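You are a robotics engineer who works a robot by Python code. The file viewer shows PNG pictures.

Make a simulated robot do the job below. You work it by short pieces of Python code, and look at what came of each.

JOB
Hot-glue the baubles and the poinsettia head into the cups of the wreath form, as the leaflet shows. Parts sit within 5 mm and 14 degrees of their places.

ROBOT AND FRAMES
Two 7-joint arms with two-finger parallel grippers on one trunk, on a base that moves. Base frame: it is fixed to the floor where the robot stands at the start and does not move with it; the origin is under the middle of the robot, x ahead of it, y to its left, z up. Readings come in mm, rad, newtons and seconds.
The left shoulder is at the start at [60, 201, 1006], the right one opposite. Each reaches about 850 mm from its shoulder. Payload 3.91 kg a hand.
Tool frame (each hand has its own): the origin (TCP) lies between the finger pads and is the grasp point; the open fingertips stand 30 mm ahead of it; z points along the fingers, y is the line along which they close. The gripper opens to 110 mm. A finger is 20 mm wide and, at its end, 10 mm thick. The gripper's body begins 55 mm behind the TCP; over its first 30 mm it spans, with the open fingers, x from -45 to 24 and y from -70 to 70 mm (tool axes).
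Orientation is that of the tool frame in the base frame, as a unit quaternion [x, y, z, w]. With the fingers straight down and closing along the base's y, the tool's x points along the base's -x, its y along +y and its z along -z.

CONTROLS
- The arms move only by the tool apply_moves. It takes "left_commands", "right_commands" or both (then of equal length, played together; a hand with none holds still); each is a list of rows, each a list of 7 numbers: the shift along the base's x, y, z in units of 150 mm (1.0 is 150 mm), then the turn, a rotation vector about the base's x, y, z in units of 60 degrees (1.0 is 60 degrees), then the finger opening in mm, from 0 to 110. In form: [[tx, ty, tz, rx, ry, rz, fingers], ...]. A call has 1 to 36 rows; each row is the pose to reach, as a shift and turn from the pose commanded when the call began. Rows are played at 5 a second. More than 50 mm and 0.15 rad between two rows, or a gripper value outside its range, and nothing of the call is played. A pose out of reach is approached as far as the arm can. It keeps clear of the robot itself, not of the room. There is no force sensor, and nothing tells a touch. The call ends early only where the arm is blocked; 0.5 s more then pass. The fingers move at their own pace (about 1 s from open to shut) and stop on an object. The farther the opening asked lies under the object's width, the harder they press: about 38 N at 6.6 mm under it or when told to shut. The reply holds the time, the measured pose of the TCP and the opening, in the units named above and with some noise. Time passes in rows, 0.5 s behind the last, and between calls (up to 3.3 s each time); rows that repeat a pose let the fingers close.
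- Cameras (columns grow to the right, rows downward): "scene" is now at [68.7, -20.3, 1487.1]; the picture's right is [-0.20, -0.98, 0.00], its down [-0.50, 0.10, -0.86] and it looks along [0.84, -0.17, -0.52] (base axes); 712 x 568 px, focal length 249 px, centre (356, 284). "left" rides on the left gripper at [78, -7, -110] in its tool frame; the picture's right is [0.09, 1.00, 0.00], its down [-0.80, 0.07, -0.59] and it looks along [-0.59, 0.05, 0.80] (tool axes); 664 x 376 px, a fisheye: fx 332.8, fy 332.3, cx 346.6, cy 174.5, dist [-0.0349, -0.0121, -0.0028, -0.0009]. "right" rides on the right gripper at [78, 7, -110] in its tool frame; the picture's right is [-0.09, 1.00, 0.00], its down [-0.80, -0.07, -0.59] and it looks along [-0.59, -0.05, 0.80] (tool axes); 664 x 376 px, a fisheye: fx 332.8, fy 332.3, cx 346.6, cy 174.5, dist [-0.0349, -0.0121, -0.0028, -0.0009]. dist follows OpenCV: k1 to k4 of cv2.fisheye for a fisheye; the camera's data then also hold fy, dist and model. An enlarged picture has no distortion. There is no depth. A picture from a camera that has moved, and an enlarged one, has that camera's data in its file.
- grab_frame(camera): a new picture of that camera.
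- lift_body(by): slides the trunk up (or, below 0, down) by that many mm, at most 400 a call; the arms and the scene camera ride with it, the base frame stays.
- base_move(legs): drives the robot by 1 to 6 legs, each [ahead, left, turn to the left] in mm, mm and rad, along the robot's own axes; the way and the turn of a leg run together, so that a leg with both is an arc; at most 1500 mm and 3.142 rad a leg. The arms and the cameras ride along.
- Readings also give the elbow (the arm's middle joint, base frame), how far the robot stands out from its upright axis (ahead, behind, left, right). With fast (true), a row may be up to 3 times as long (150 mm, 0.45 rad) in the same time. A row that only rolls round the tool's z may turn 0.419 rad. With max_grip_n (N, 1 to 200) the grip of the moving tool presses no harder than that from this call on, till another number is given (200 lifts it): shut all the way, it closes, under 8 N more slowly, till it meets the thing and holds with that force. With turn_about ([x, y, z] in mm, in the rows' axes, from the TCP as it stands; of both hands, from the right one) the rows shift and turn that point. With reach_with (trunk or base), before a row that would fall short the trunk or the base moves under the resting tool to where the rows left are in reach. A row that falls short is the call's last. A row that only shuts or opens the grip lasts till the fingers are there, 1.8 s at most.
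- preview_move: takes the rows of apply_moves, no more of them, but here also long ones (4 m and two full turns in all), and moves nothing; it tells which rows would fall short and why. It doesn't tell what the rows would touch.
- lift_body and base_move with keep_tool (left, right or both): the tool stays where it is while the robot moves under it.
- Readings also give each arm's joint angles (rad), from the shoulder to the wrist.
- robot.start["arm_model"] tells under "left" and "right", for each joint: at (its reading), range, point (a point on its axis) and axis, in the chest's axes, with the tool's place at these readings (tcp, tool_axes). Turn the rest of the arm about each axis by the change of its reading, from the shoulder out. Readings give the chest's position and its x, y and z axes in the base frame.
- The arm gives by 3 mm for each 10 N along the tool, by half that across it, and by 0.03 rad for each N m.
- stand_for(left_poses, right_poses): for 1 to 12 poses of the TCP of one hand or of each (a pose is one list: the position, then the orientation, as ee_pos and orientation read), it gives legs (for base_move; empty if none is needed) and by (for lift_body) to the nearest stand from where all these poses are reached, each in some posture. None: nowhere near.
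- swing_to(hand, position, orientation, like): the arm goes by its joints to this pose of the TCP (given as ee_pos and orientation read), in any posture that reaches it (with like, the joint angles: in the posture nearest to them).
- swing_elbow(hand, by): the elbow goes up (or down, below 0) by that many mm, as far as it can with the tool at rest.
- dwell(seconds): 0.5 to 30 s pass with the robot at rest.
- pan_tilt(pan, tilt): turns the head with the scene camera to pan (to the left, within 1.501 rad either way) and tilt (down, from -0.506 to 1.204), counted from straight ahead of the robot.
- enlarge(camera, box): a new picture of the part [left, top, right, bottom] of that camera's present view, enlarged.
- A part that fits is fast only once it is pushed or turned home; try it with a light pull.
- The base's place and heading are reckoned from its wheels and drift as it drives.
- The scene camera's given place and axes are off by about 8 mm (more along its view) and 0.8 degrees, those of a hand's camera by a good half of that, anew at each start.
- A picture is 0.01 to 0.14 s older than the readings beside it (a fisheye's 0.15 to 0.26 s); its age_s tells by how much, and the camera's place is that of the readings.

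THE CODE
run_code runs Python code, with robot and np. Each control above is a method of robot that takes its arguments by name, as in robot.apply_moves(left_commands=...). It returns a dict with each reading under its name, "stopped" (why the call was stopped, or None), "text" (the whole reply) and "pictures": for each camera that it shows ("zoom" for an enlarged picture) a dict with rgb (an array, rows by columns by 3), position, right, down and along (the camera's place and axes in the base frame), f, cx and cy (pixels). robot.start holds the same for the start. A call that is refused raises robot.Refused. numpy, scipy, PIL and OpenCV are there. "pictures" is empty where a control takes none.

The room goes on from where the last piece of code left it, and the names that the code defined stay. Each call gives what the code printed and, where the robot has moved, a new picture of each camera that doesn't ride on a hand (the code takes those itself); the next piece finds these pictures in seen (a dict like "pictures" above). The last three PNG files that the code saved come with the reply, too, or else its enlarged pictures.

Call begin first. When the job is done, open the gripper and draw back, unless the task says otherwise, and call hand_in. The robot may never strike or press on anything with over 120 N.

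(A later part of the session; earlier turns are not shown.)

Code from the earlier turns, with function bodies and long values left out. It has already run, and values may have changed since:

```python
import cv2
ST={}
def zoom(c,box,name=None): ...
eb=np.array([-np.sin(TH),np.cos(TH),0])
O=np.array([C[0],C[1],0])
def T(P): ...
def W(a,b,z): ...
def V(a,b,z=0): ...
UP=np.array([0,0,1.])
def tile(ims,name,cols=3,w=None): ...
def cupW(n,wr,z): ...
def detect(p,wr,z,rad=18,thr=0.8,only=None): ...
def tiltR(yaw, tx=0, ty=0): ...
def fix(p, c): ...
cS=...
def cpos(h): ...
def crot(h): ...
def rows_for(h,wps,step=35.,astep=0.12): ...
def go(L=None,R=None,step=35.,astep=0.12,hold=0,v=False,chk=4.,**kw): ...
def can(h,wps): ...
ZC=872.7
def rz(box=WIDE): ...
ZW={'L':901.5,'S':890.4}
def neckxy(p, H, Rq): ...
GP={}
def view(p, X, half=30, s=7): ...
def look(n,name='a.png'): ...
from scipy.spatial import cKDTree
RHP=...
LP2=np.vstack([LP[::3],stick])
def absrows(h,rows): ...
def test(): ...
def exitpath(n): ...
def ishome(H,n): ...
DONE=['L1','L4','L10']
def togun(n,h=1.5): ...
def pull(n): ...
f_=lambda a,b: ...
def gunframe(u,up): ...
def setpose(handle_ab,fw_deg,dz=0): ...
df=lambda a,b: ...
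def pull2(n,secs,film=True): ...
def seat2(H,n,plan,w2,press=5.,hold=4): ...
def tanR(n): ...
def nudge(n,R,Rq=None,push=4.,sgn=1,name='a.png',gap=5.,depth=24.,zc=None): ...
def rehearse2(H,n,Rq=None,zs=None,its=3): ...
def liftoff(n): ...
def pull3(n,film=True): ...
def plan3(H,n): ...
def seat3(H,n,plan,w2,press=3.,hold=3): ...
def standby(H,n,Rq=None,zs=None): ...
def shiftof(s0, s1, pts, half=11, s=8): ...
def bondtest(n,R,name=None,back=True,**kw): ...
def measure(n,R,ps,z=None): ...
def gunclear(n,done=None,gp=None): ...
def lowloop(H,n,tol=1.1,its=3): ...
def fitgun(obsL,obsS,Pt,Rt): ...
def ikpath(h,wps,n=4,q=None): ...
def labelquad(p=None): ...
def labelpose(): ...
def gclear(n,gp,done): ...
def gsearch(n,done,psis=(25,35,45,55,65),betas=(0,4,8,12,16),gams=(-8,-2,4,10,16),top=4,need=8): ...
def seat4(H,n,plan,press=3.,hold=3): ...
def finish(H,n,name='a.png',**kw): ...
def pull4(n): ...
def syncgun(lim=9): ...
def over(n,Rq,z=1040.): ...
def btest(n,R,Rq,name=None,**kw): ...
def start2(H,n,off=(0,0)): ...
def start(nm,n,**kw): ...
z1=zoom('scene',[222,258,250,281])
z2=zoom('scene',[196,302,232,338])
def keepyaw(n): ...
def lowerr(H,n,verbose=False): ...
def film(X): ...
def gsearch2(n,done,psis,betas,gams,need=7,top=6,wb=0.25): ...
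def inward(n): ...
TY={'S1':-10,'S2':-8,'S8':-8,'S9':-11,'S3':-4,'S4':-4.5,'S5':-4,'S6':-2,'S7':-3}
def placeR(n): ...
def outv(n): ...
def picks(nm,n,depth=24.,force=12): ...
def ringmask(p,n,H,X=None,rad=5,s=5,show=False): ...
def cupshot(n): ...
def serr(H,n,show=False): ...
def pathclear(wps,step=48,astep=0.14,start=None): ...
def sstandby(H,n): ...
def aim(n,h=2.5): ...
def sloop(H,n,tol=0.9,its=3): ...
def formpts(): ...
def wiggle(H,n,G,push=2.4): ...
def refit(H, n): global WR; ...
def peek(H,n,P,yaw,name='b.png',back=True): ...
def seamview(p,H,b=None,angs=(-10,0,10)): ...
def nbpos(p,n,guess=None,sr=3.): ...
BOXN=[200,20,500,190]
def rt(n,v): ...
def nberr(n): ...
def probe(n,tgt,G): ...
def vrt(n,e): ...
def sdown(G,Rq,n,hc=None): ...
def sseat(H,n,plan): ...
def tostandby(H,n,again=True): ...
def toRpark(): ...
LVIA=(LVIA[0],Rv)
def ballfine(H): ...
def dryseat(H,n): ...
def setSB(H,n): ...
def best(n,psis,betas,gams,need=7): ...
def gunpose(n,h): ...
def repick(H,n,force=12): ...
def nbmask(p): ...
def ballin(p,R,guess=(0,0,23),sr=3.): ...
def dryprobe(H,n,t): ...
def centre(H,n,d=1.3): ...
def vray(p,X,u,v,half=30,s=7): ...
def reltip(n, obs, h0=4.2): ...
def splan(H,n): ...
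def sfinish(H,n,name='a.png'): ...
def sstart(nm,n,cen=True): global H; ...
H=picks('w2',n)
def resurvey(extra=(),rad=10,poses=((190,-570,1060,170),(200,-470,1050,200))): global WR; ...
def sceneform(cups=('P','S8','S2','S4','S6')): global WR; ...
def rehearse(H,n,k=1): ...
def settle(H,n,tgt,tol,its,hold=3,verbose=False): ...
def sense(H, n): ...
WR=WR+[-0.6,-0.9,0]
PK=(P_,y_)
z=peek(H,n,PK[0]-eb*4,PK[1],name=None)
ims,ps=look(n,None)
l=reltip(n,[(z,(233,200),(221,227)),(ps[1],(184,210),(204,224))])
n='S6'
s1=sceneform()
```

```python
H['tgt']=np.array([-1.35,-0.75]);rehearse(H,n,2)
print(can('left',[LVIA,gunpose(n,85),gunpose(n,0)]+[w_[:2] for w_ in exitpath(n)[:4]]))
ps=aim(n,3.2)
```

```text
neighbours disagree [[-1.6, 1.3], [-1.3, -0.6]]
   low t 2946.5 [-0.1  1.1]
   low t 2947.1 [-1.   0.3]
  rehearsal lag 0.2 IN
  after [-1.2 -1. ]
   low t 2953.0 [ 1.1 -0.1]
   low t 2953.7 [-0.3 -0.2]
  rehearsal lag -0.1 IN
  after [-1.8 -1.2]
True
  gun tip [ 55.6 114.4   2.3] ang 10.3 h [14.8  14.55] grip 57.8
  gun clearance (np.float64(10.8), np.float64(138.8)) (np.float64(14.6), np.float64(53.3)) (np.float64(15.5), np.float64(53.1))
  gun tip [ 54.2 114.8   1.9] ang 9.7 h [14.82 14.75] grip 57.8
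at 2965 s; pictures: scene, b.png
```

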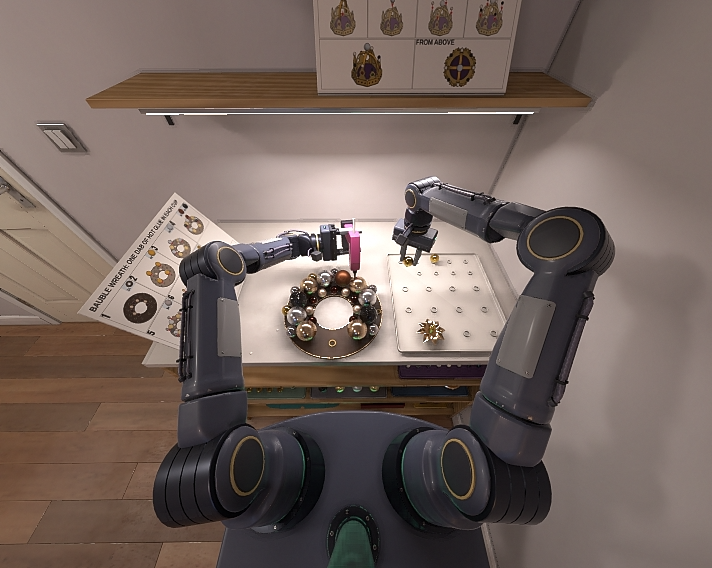

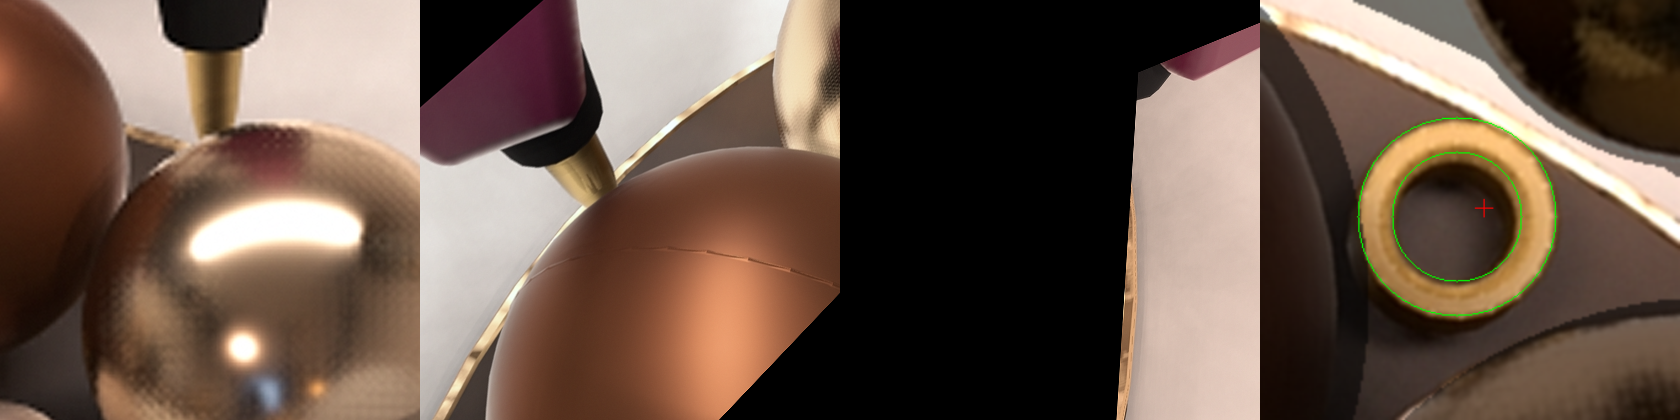

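```python
def peekopts(opts):
    gp=cpos('left')+crot('left').apply(LP2);out=[]
    for P_,y_ in opts:
        Rk=tiltR(y_,0,TY.get(n,0));c=min(cKDTree(x[0]+x[1].apply(RHP)).query(gp)[0].min() for x in absrows('right',rows_for('right',[(P_,Rk)],20,0.1)[0]))
        ok=can('right',[(P_,Rk)]);print(T(P_),y_,round(c),ok,T(P_+Rk.apply([78,7,-110])).round(0))
        if ok and c>48: out.append((P_,y_))
    return out
o1=peekopts([(W(350,-690,1010),240),(W(350,-700,1010),230),(W(340,-700,1010),225)])
o2=peekopts([(W(245,-680,1020),220),(W(235,-690,1020),220),(W(230,-700,1020),225)])
z1=peek(H,n,*o1[0],name=None);z2=peek(H,n,*o2[0],name=None)
tile([view(z1,cupW(n,WR,ZC)),view(z2,cupW(n,WR,ZC))],'b.png',2)
```

```text
[ 350. -690. 1010.] 240 40 True [ 303. -757. 1117.]
[ 350. -700. 1010.] 230 39 True [ 292. -758. 1117.]
[ 340. -700. 1010.] 225 40 True [ 277. -753. 1117.]
[ 245. -680. 1020.] 220 65 True [ 178. -727. 1127.]
[ 235. -690. 1020.] 220 71 True [ 168. -737. 1127.]
[ 230. -700. 1020.] 225 75 True [ 167. -753. 1127.]
Traceback (most recent call last):
  File "code262", line 10, in <module>
    z1=peek(H,n,*o1[0],name=None);z2=peek(H,n,*o2[0],name=None)
                 ~~^^^
IndexError: list index out of range
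at 2965 s; pictures: scene
```

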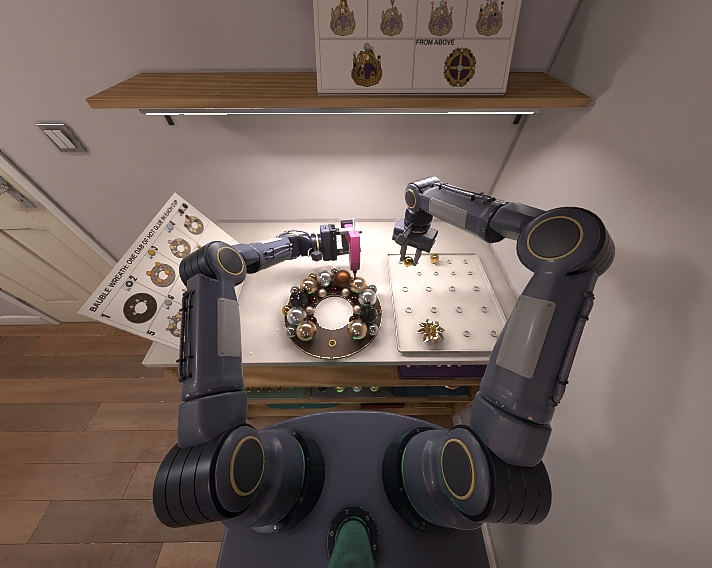

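```python
o1=peekopts([(W(365,-712,1010),240),(W(365,-725,1015),235)])
z1=peek(H,n,*o1[0],name=None);z2=peek(H,n,W(245,-670,1020),215,name=None)
tile([view(z1,cupW(n,WR,ZC)),view(z2,cupW(n,WR,ZC))],'b.png',2)
```

```text
[ 365. -712. 1010.] 240 47 True [ 318. -779. 1117.]
[ 365. -725. 1015.] 235 56 True [ 312. -788. 1122.]
  peek clearance 56
  peek clearance 62
at 2977 s; pictures: scene, b.png
```

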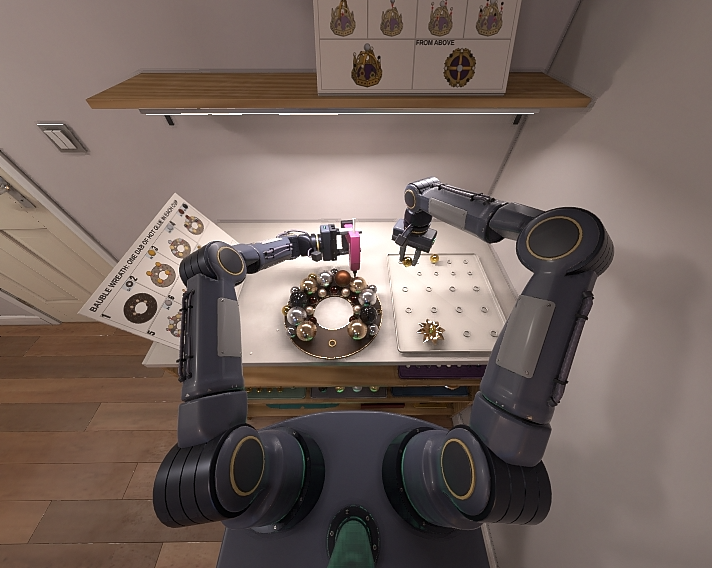

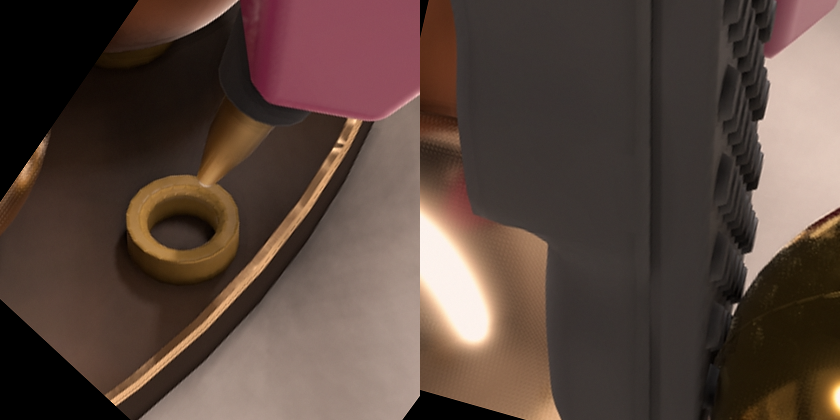

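```python
o2=peekopts([(W(255,-700,1020),180),(W(255,-715,1020),180),(W(255,-730,1020),182)])
z2=peek(H,n,*o2[0],name=None)
tile([view(z1,cupW(n,WR,ZC)),view(z2,cupW(n,WR,ZC))],'b.png',2)
```

```text
[ 255. -700. 1020.] 180 64 True [ 173. -693. 1127.]
[ 255. -715. 1020.] 180 73 True [ 173. -708. 1127.]
[ 255. -730. 1020.] 182 82 True [ 173. -726. 1127.]
  peek clearance 64
at 2980 s; pictures: scene, b.png
```

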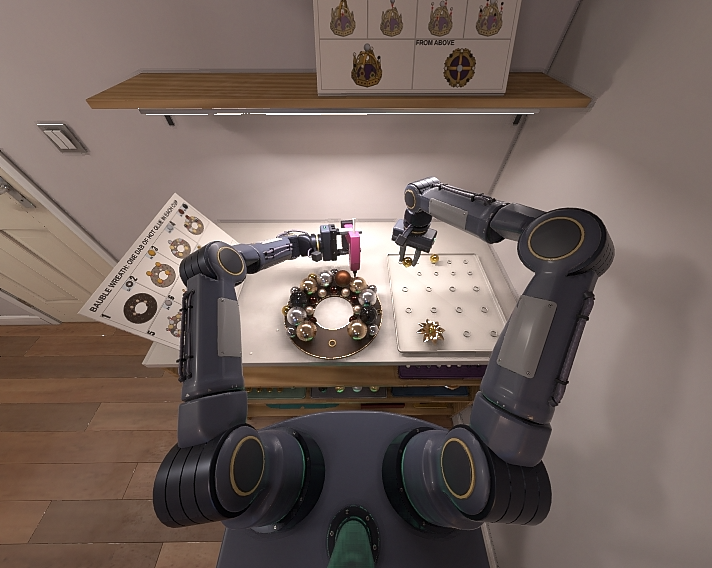

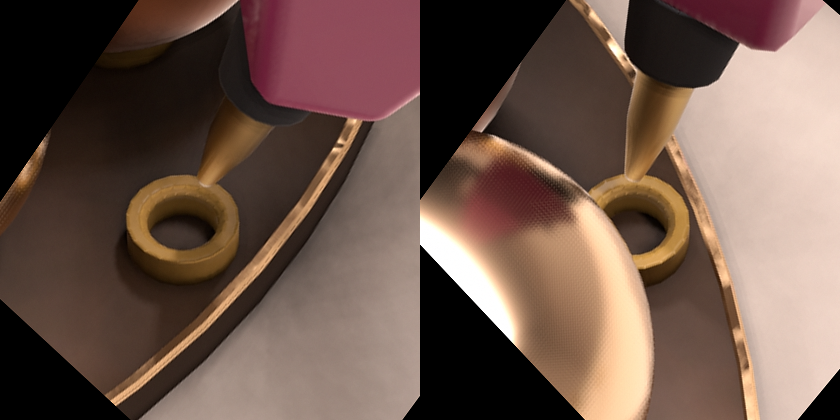

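```python
l=reltip(n,[(z1,(203,184),(183,217)),(z2,(213,178),(213,221))])
go(L=[(cpos('left')-l*[1,1,0]*0.9,None)],hold=4)
z1=peek(H,n,*o1[0],name=None);z2=peek(H,n,*o2[0],name=None)
tile([view(z1,cupW(n,WR,ZC)),view(z2,cupW(n,WR,ZC))],'b.png',2)
```

```text
tip [2.8 2.7 4.8] at rim [1.  2.7] lands [-1.4  2.6] res 0.2
  peek clearance 54
  peek clearance 64
at 2991 s; pictures: scene, b.png
```

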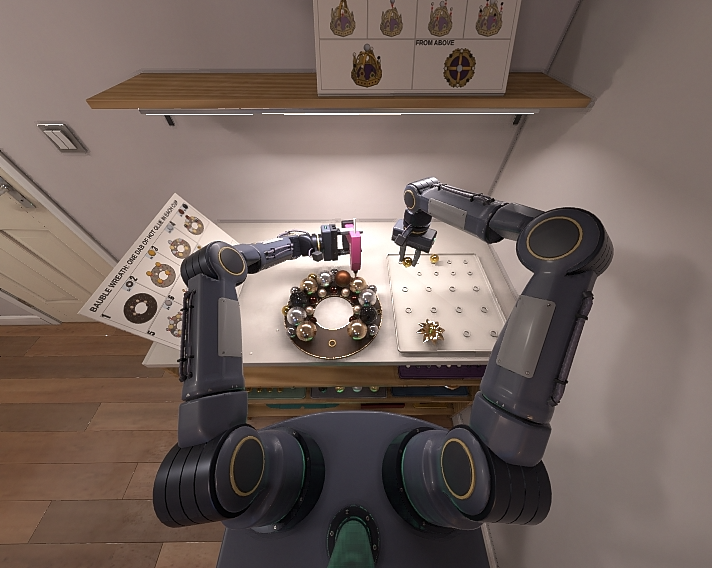

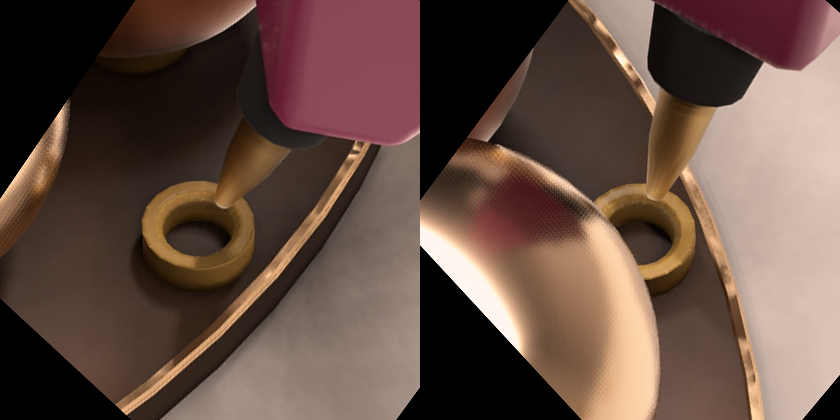

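```python
l=reltip(n,[(z1,(222,204),(199,223)),(z2,(233,198),(220,229))])
s2=sceneform()
assert np.linalg.norm(l[:2])<1.8 and np.linalg.norm(s2['P']-s1['P'])<2
sfinish(H,n)
```

```text
tip [3.2 0.5 4.1] at rim [1.7 0.5] lands [-0.7  0.4] res 0.0
  scene sees {'P': array([0.8, 0.3]), 'S8': array([-0.4, -2.3])}
  rows 13 delay 5
  pull: t0 2990.7 squeezed 54.6 asked 57.8 got 58.9 snug 57.7 t 2993.1
   low t 2996.9 [-0.8  0.4]
   low t 2997.6 [ 0.7 -0.5]
  seat t 2998.7 lag 2.2 HOME
  press lag 3.2 left grip 58.0
  released, moved [ 0.2  0.7 -1.4]
  BOND TEST S6 [[0.2, 0.5, 0.7, 1.1, 1.5, 1.7, 1.8, 1.8, 1.8], [0.1, 0.3, 0.5, 0.8, 0.9, 1.2, 1.2, 1.2, 1.3]]
  gun tip [ 53.6 115.    2.2] ang 9.5 h [14.77 14.61] grip 58.0
at 3042 s; pictures: scene, a.png
```

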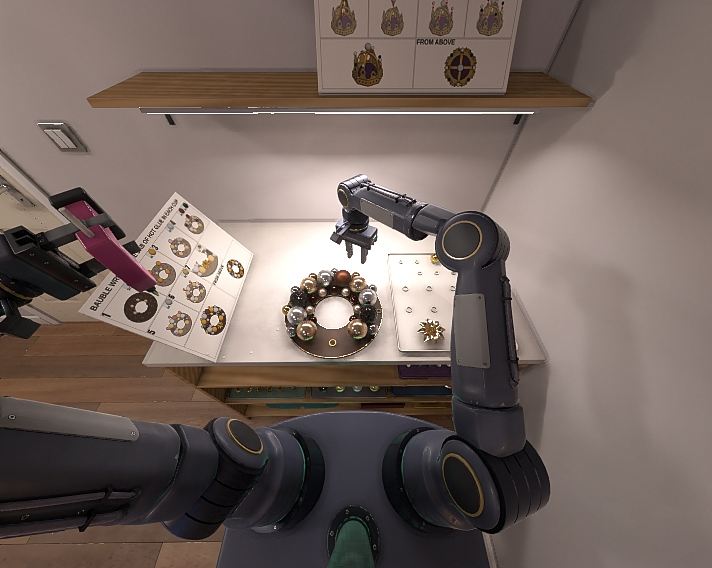

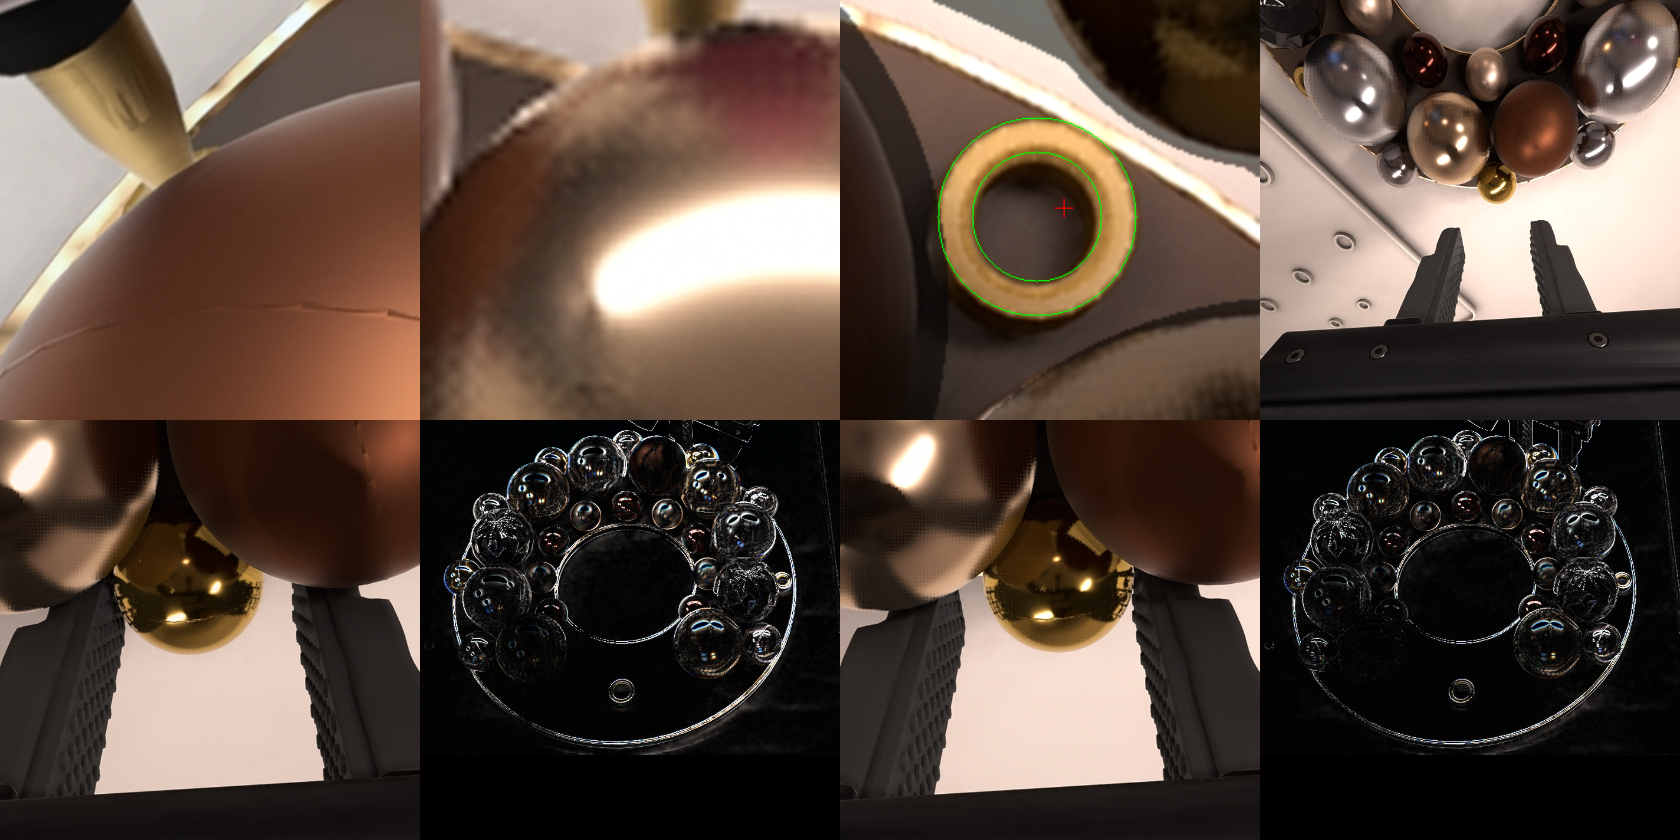

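```python
n='S8';pss=resurvey()
k_,o=gsearch2(n,DONE,[10,15,20,25,30,40,50,55,60,65],[0,2,4,6],[6,10,14,18,22],need=5,top=8,wb=0.35);print(n,k_,[x[:4] for x in o])
s0=sceneform()
sstart('y2',n)
s1=sceneform();print(T(H['Gs']+H['Rq'].apply(H['b'])).round(1),T(cupW(n,WR,ZC)).round(1))
tile([cv2.resize(i,(420,420)) for i in H['ims']]+[cv2.resize(H['vi'],(420,420))],'a.png',4)
```

```text
[('P', [-2.2, 0.1]), ('P', [-1.0, 1.3]), ('L2', [-1.0, 1.5]), ('L8', [-1.7, 0.9])]
  resurvey [ 168.2 -517.1    1.9] shift [-1.5  0.9 -0.1] rms 0.42
S8 115 [((10, 0, 22), 12.1, 370, 0.56), ((10, 2, 22), 12.8, 371, 0.59), ((15, 2, 22), 12.0, 364, 0.55), ((15, 0, 22), 11.3, 361, 0.54), ((10, 4, 22), 13.5, 372, 0.6), ((15, 4, 22), 12.8, 367, 0.56), ((10, 4, 18), 11.9, 362, 0.58), ((10, 2, 18), 11.1, 361, 0.57)]
  scene sees {'P': array([ 2.1, -0.5]), 'S8': array([ 1.1, -2.9])}
y2 hover [ 384.  -872.9  886.5] moved [ 1.8 -1.3] R 15.6 score 0.8
  at grasp [-3.59  0.37 22.17] on plane [-4.66  0.28 23.98] 0.81
  closed 30.7 [-3.68  0.02 22.1 ] lifted [-4.44 -0.1  23.27] 0.83
  ball in hand [[-3.7, 0.2, 22.1], [-4.0, 0.1, 22.5], [-4.4, -0.1, 23.3]]
  refit [ 168.3 -517.4    2. ] shift [ 0.1 -0.3  0. ] ['S8']
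  probe [0 0] at touch [-0.1  0.4] lag 4.1 rim
     weak ring 0
  probe [-1.2 -1.2] at touch [-0.6  0.4] lag -0.9 IN
     weak ring 0
  home lag 2.0 z 871.0 guided to [-0.3 -0.2] target [-0.2 -0.4]
     weak ring 0
     weak ring 0
     weak ring 0
  probe [ 1.2 -0.6] lag -1.1 IN None
     weak ring 0
     weak ring 0
     weak ring 0
  probe [-0.7 -0.1] lag 3.8 rim None
     weak ring 0
     weak ring 0
  probe [0.2 0.9] lag 3.1 rim None
     weak ring 0.26
Traceback (most recent call last):
  File "code231", line 7, in sstart
    if cen: centre(H,n)
            ~~~~~~^^^^^
  File "code223", line 29, in centre
    c=H['tgt'].copy();rs=[(True,c,None)]+[dryprobe(H,n,c+np.array(o)*d) for o in ((1,0),(-1,0),(0,1),(0,-1))]
                                          ~~~~~~~~^^^^^^^^^^^^^^^^^^^^^
  File "code223", line 23, in dryprobe
    Rq=H['Rq'];inw=H['mode']=='nb';t=np.array(t);e=settle(H,n,t,0.45,3,hold=4);G=H['Gs']
                                                   ~~~~~~^^^^^^^^^^^^^^^^^^^^^
  File "code251", line 9, in settle
    assert np.hypot(*e)<7
           ^^^^^^^^^^^^^^
AssertionError
at 3093 s; pictures: scene, 3750_zoom.png, 3752_zoom.png, 3756_zoom.png
```

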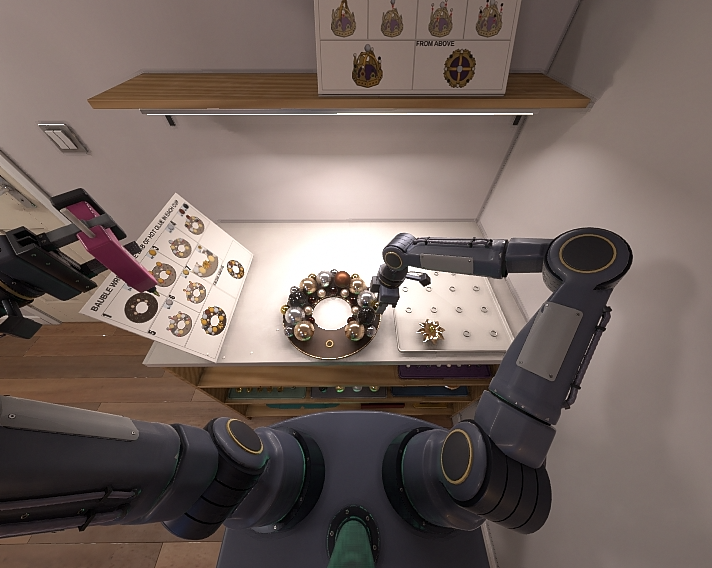

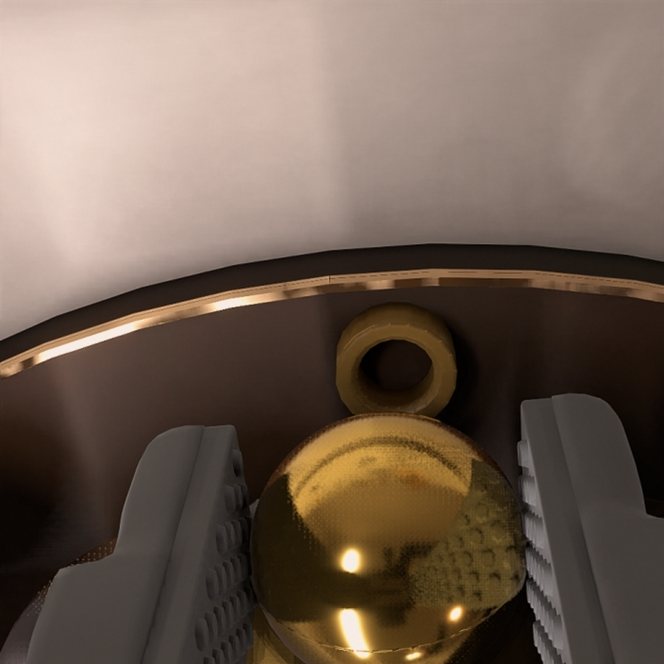

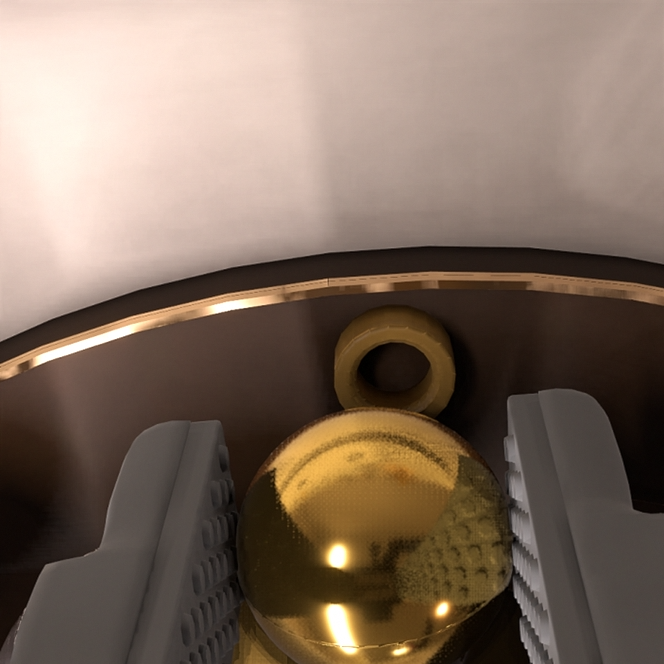

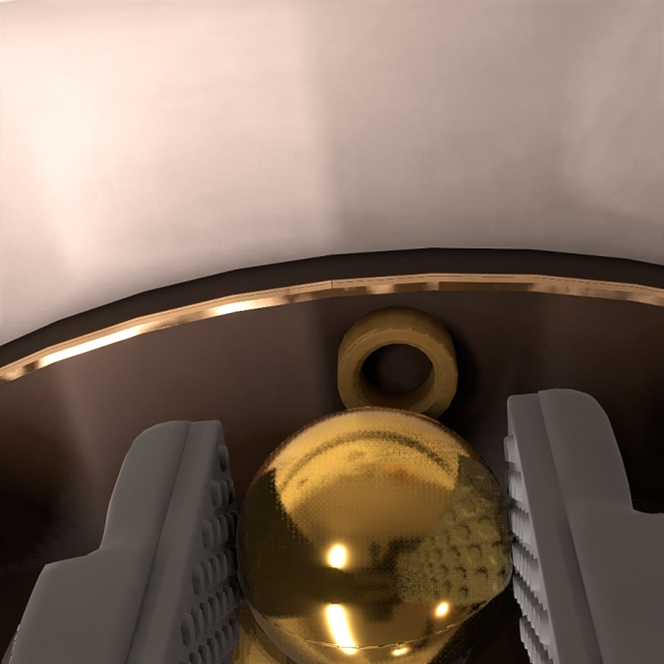

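```python
G,Rq=H['Gs'],H['Rq']
go(R=[(cpos('right')+UP*15+outv(n)*2,Rq,None,8),(cpos('right')+UP*70+outv(n)*2,Rq,None,25)],hold=2,chk=9)
q=fix(zoom('scene',[275,265,395,361]),cS)
print({k:T(O+v[2]-cupW(k,WR,ZC))[:2].round(1) for k,v in detect(q,WR,ZC,rad=20,thr=0.6,only=['P']).items()})
p=rz();print({k:T(O+v[2]-cupW(k,WR,ZC))[:2].round(1) for k,v in detect(p,WR,ZC,rad=20,thr=0.6,only=['S8']).items()})
tile([cv2.resize(p['rgb'],(664,664)),cv2.resize(q['rgb'],(830,664))],'a.png',2)
```

```text
{'P': array([-0.4,  7.9])}
{'S8': array([-8.2,  5.4])}
at 3094 s; pictures: scene, a.png
```

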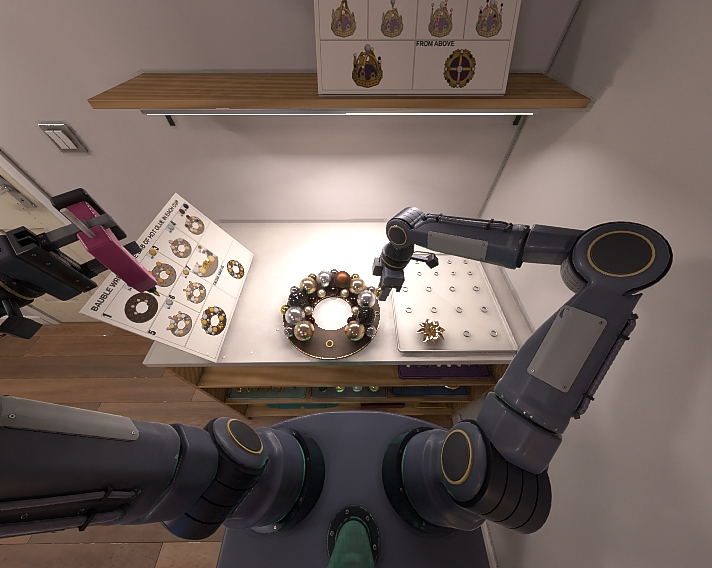

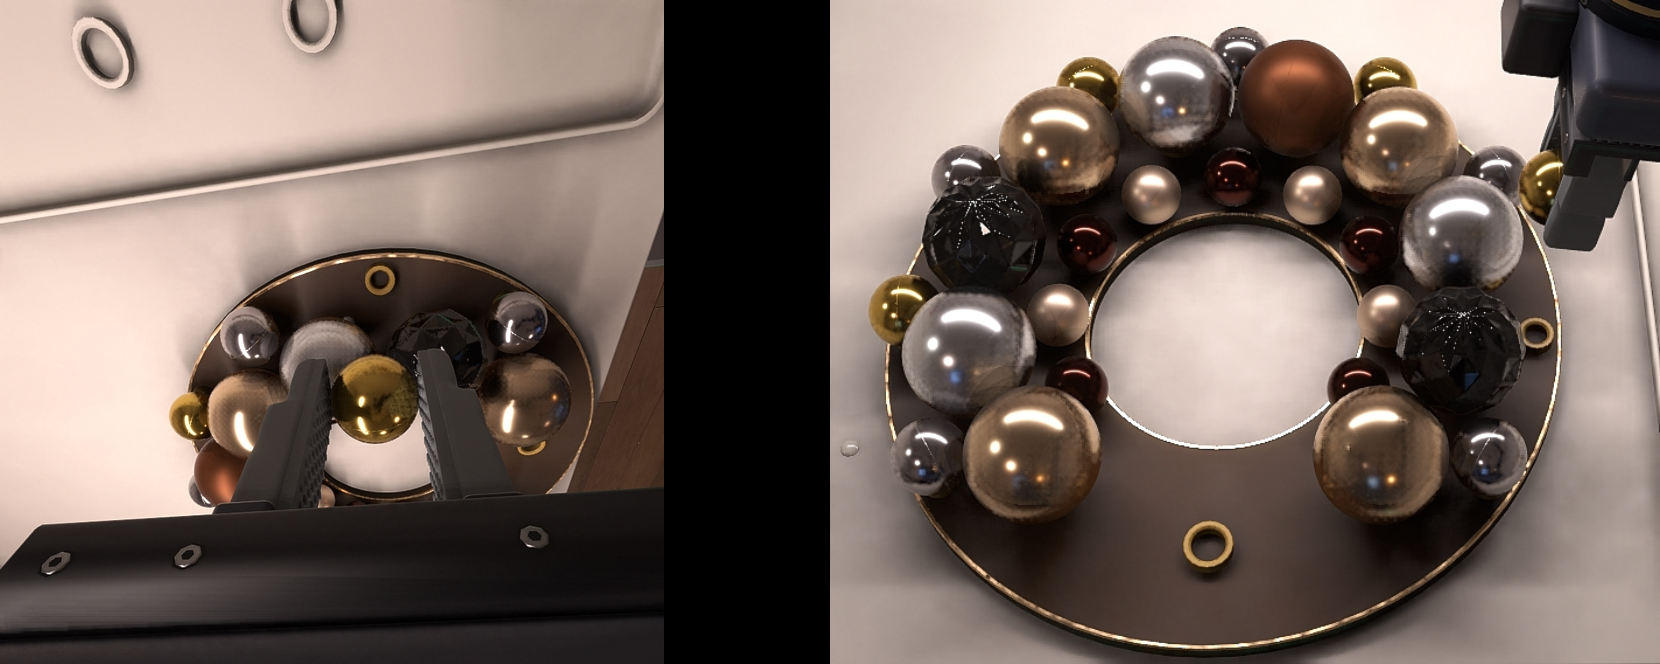

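```python
WR=WR+[-2.8,4.9,-2.1]
def sense(H,n):
    global WR
    if H['mode']=='nb':
        p=rz(BOXN);N=neckxy(p,H,None);g=N*[1,1,0]-vrt(n,H.get('tgt',np.zeros(2)))+H['rel']
        Y=nbpos(p,n,guess=g,sr=4.);es=np.array([rt(n,N-q_) for q_ in Y-H['rel']])
        if np.ptp(es,axis=0).max()>1.7: print('     neighbours disagree',es.tolist())
        return es.mean(0)
    e,sc,vis,vi,dm=serr(H,n,True);H['vi']=vi
    if sc<0.65:
        print('     weak ring',round(sc,2))
        if np.linalg.norm(dm)<7.2 and sc==0: WR=WR+[dm[0],dm[1],0];e,sc,vis,vi,dm=serr(H,n,True);H['vi']=vi;print('     followed',round(sc,2))
    elif np.linalg.norm(dm)>1.5: WR=WR+[dm[0],dm[1],0];print('     form model moved',dm.round(1))
    return rt(n,V(e[0],e[1]))
Rq=placeR(n);G=cupW(n,WR,ZW['S']+0.5)-Rq.apply(H['b'])
go(R=[(G+UP*85,Rq)],hold=3,chk=9);refit(H,n);H['b']=ballfine(H)
dryseat(H,n);centre(H,n)
tile([cv2.resize(H['vi'],(420,420)),cv2.resize(rz(BOXN)['rgb'],(420,420))],'a.png',2)
```

```text
refit [ 165.9 -512.8    0. ] shift [ 0.4 -0.4  0.2] ['S8']
  ball in hand [[-3.8, 0.2, 22.1], [-3.7, 0.2, 22.1], [-4.6, 0.0, 23.2]]
  probe [0 0] at touch [0.3 0.5] lag -1.5 IN
     form model moved [-1.7  0.3]
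  home lag 2.8 z 870.9 guided to [0.  0.6] target [0.  0.6]
  probe [ 0.9 -0.2] lag 0.1 IN None
  probe [-0.5  0.9] lag 2.9 rim None
     form model moved [-1.1  3.3]
  probe [-0.3  1.9] lag 4.7 rim None
  probe [ 0.4 -0.3] lag 0.7 IN None
  centre [ 0.69 -0.26]
at 3133 s; pictures: scene, a.png
```

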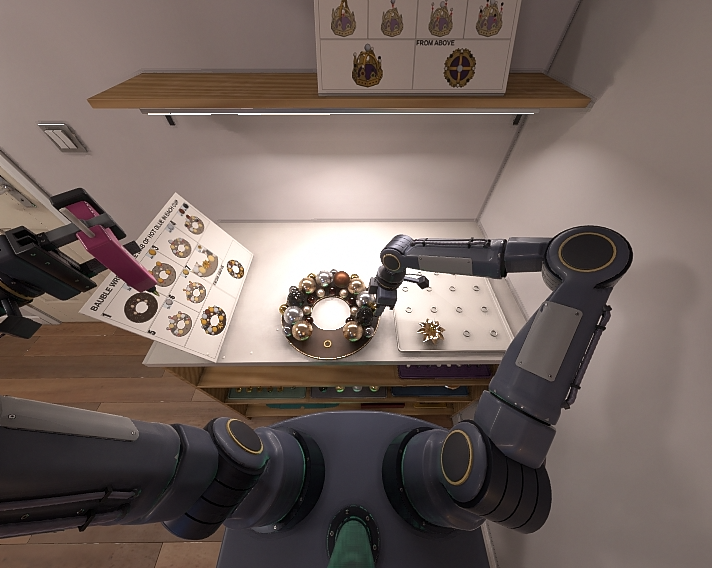

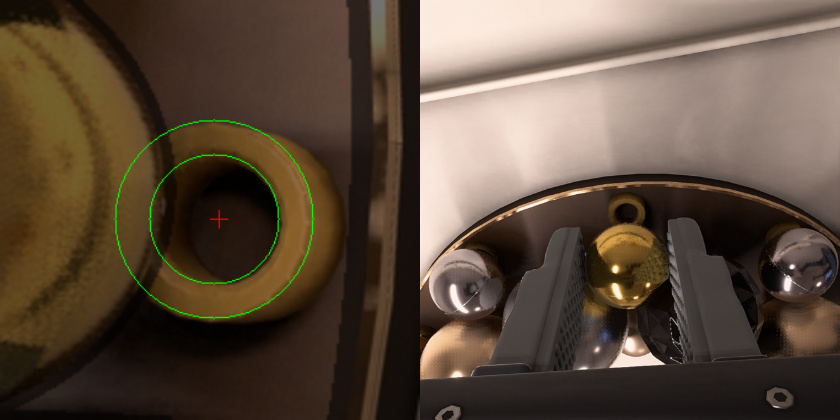

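```python
H['tgt']=np.array([0.85,-0.35]);GP[n]=(15,2,21)
setSB(H,n);tostandby(H,n);rehearse(H,n,2)
s1=sceneform();print(WR,T(H['Gs']+H['Rq'].apply(H['b'])).round(1),T(cupW(n,WR,ZC)).round(1),gunclear(n))
print(can('left',[LVIA,gunpose(n,85),gunpose(n,0)]+[w_[:2] for w_ in exitpath(n)[:4]]))
```

```text
stand-by side 190
  repeat approach [-0.8  0.4]
   low t 3142.4 [-0.8  1.2]
   again [-0.8  1.2]
   low t 3143.1 [0.4 0. ]
  rehearsal lag 0.6 IN
     form model moved [-1.1  1.3]
  after [ 3.2 -0.1]
   low t 3151.5 [ 1.  -0.5]
   low t 3152.1 [ 1.2 -0.5]
  rehearsal lag 0.7 IN
  after [ 2.5 -0.5]
  scene sees {'P': array([5. , 1.3]), 'S8': array([ 1.6, -2.6])}
[ 162.02041776 -507.94718243    0.04333394] [ 154.9 -649.5  890.9] [ 154.8 -648.6  872.7] (np.float64(13.7), np.float64(355.9))
True
at 3157 s; pictures: scene, 3835_zoom.png, 3838_zoom.png, 3840_zoom.png
```

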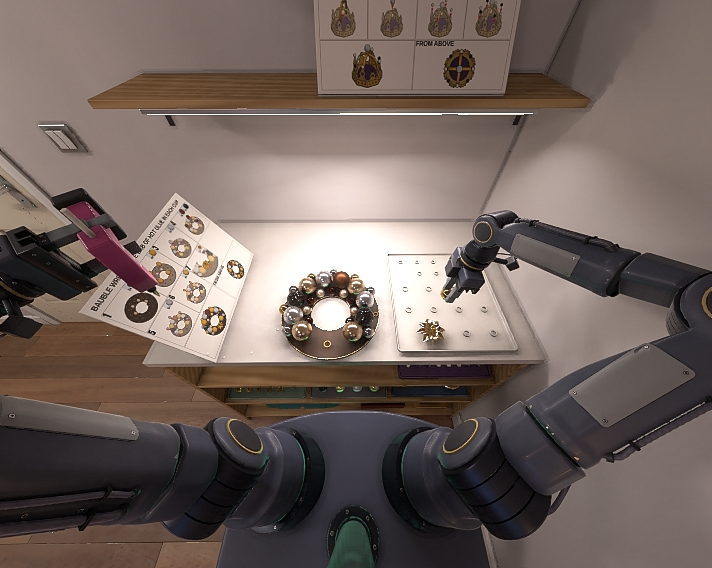

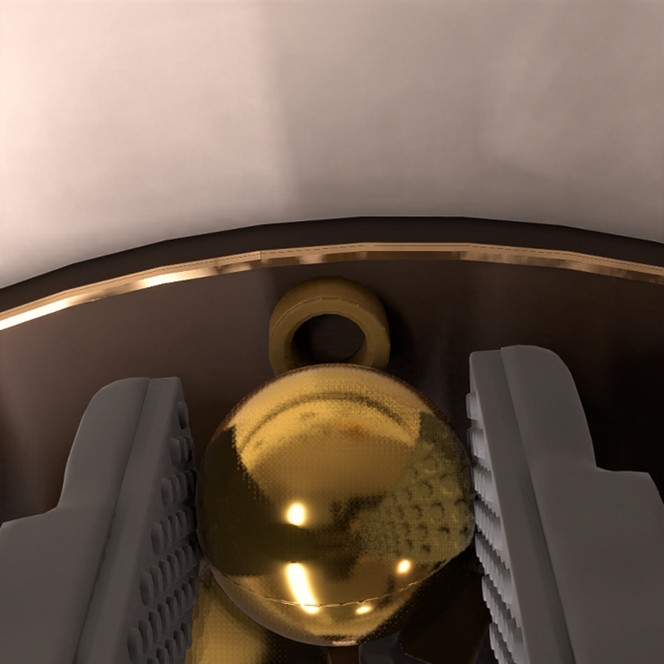

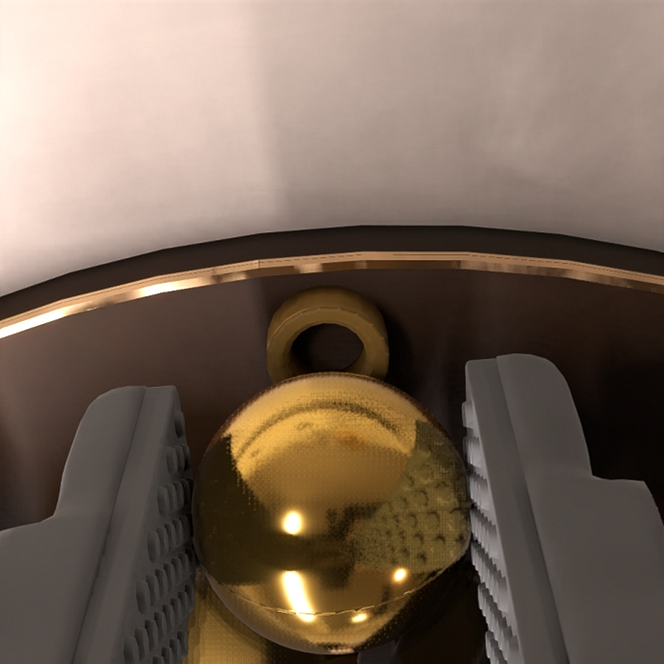

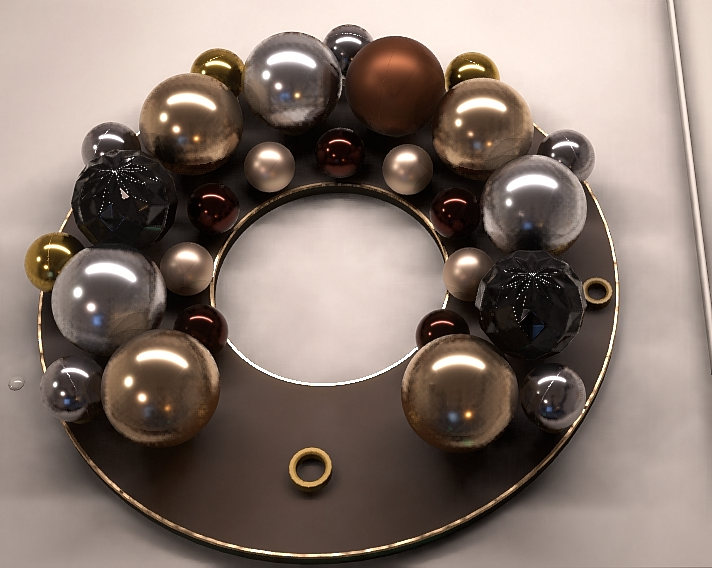

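```python
WR=WR+[2.6,0.2,-0.9]
print('elbow',T(np.array(ST['right_elbow'])).round(),T(H['SB']).round())
assert T(np.array(ST['right_elbow']))[1]>-1060
ps=aim(n,3.2)
Lw,R_=splan(H,n)
```

```text
elbow [ -117. -1011.  1294.] [ 155. -847. 1002.]
  gun tip [ 53.9 114.9   2.1] ang 9.6 h [14.8  14.61] grip 58.0
  gun clearance (np.float64(13.8), np.float64(355.6)) (np.float64(17.4), np.float64(67.0)) (np.float64(19.8), np.float64(54.1))
  gun tip [ 54.  115.2   3.1] ang 9.8 h [14.84 14.66] grip 58.1
  rows 12 delay 3
at 3164 s; pictures: scene, b.png
```

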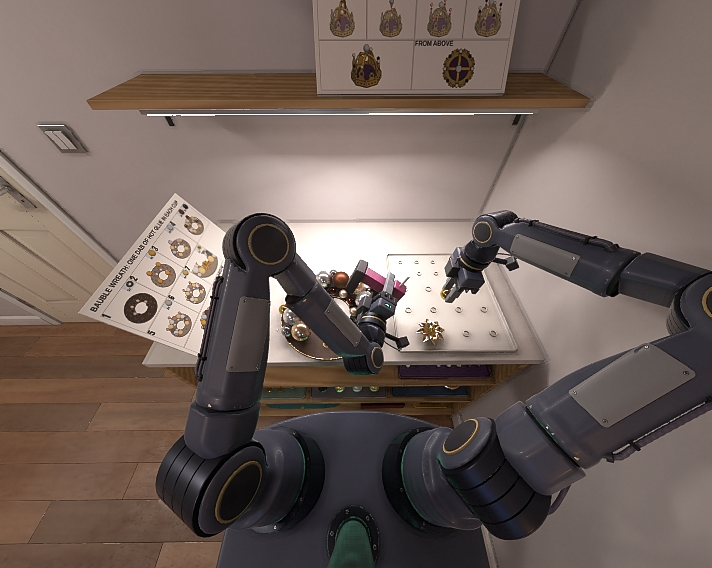

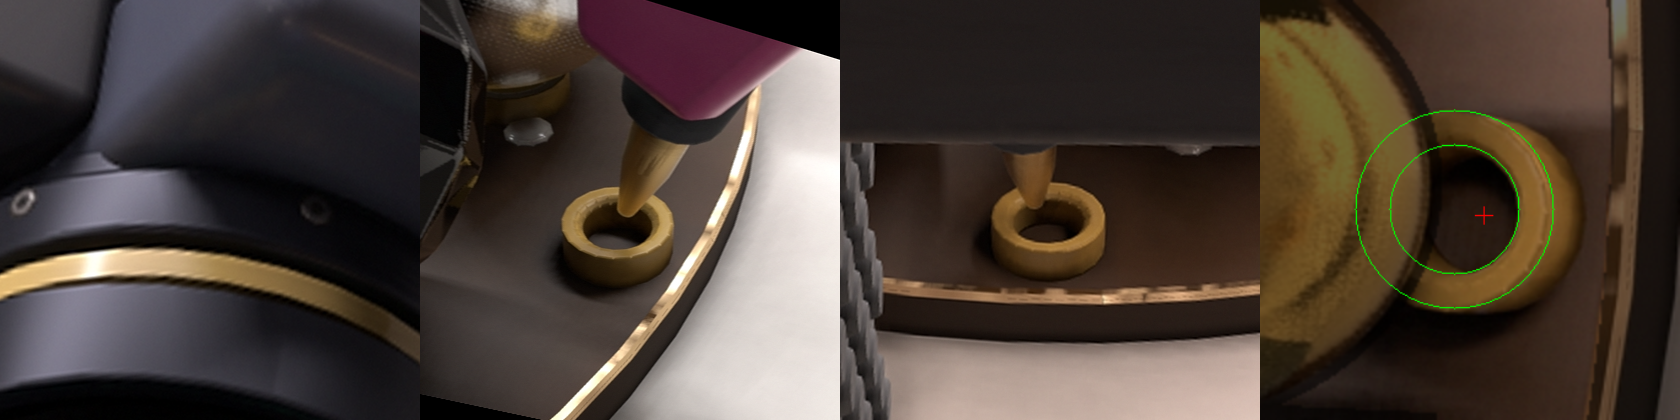

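```python
l=reltip(n,[(ps[1],(206,213),(197,222)),(ps[2],(194,206),(208,217))])
go(L=[(cpos('left')-l*[1,1,0]*0.9,None)],hold=4)
ims,ps=look(n,None);tile(ims[1:],'b.png',2)
```

```text
tip [-2.1 -2.2  3.8] at rim [-1.8 -0.7] lands [-1.4  1.8] res 0.1
at 3166 s; pictures: scene, b.png
```

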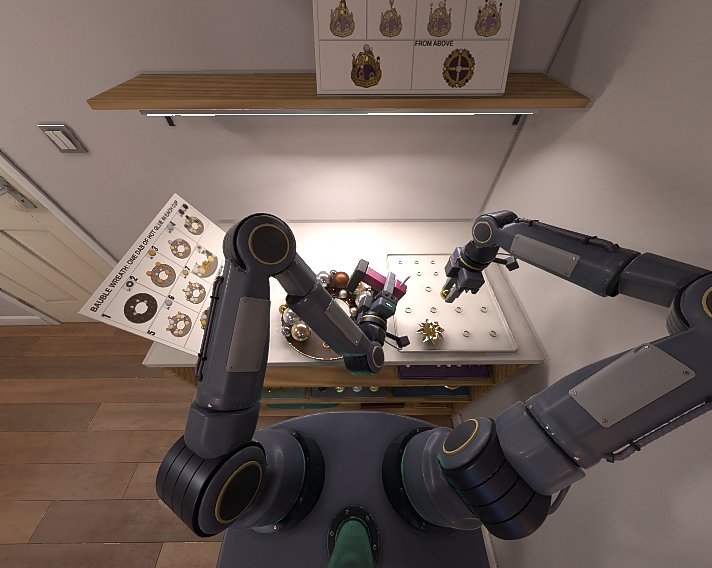

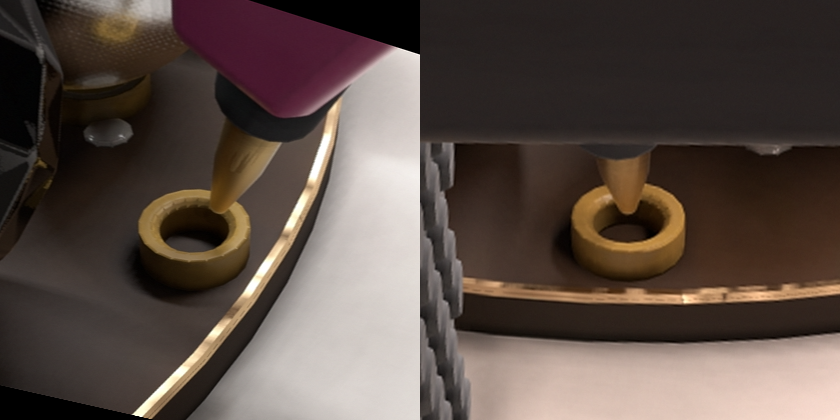

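```python
l=reltip(n,[(ps[1],(218,209),(194,225)),(ps[2],(208,211),(208,217))])
assert np.linalg.norm(l[:2])<1.5
def prev2(plan):
    a=rows_for('left',plan[0],48,0.14)[0];b=rows_for('right',plan[1],48,0.14)[0];k=max(len(a),len(b))
    t=robot.preview_move(left_commands=a+[a[-1]]*(k-len(a)),right_commands=b+[b[-1]]*(k-len(b)))['text'];print(t[:300]);return 'fall short' not in t
assert prev2(splan(H,n))
sfinish(H,n)
```

```text
tip [-0.1 -3.7  4. ] at rim [ 0.1 -2.2] lands [0.6 0.3] res 0.1
  rows 12 delay 3
every row is in reach
  rows 12 delay 3
  pull: t0 3165.5 squeezed 54.7 asked 57.9 got 58.6 snug 57.0 t 3167.9
   low t 3171.6 [ 0.5 -0.5]
  seat t 3172.6 lag 1.9 HOME
  press lag 2.8 left grip 57.5
  released, moved [-0.6 -0.4 -1.5]
  BOND TEST S8 [[0.3, 0.4, 0.5, 0.6, 0.7, 0.9, 0.9, 1.0, 1.1], [0.3, 0.9, 1.1, 1.6, 1.8, 2.1, 2.1, 2.4, 2.4]]
  gun tip [ 63.9 112.2   4.1] ang 13.6 h [14.86 14.51] grip 57.3
Traceback (most recent call last):
  File "code273", line 7, in <module>
    sfinish(H,n)
    ~~~~~~~^^^^^
  File "code230", line 21, in sfinish
    tile(ims+[cv2.resize(H['vi'],(420,420)),cv2.resize(p['rgb'],(420,420))]+dfs,name,4);syncgun()
                                                                                        ~~~~~~~^^
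  File "code185", line 5, in syncgun
    if np.linalg.norm(new-TIP)>lim: raise Oops('gun moved a lot')
                                    ^^^^^^^^^^^^^^^^^^^^^^^^^^^^^
Oops: gun moved a lot
at 3216 s; pictures: scene, a.png
```

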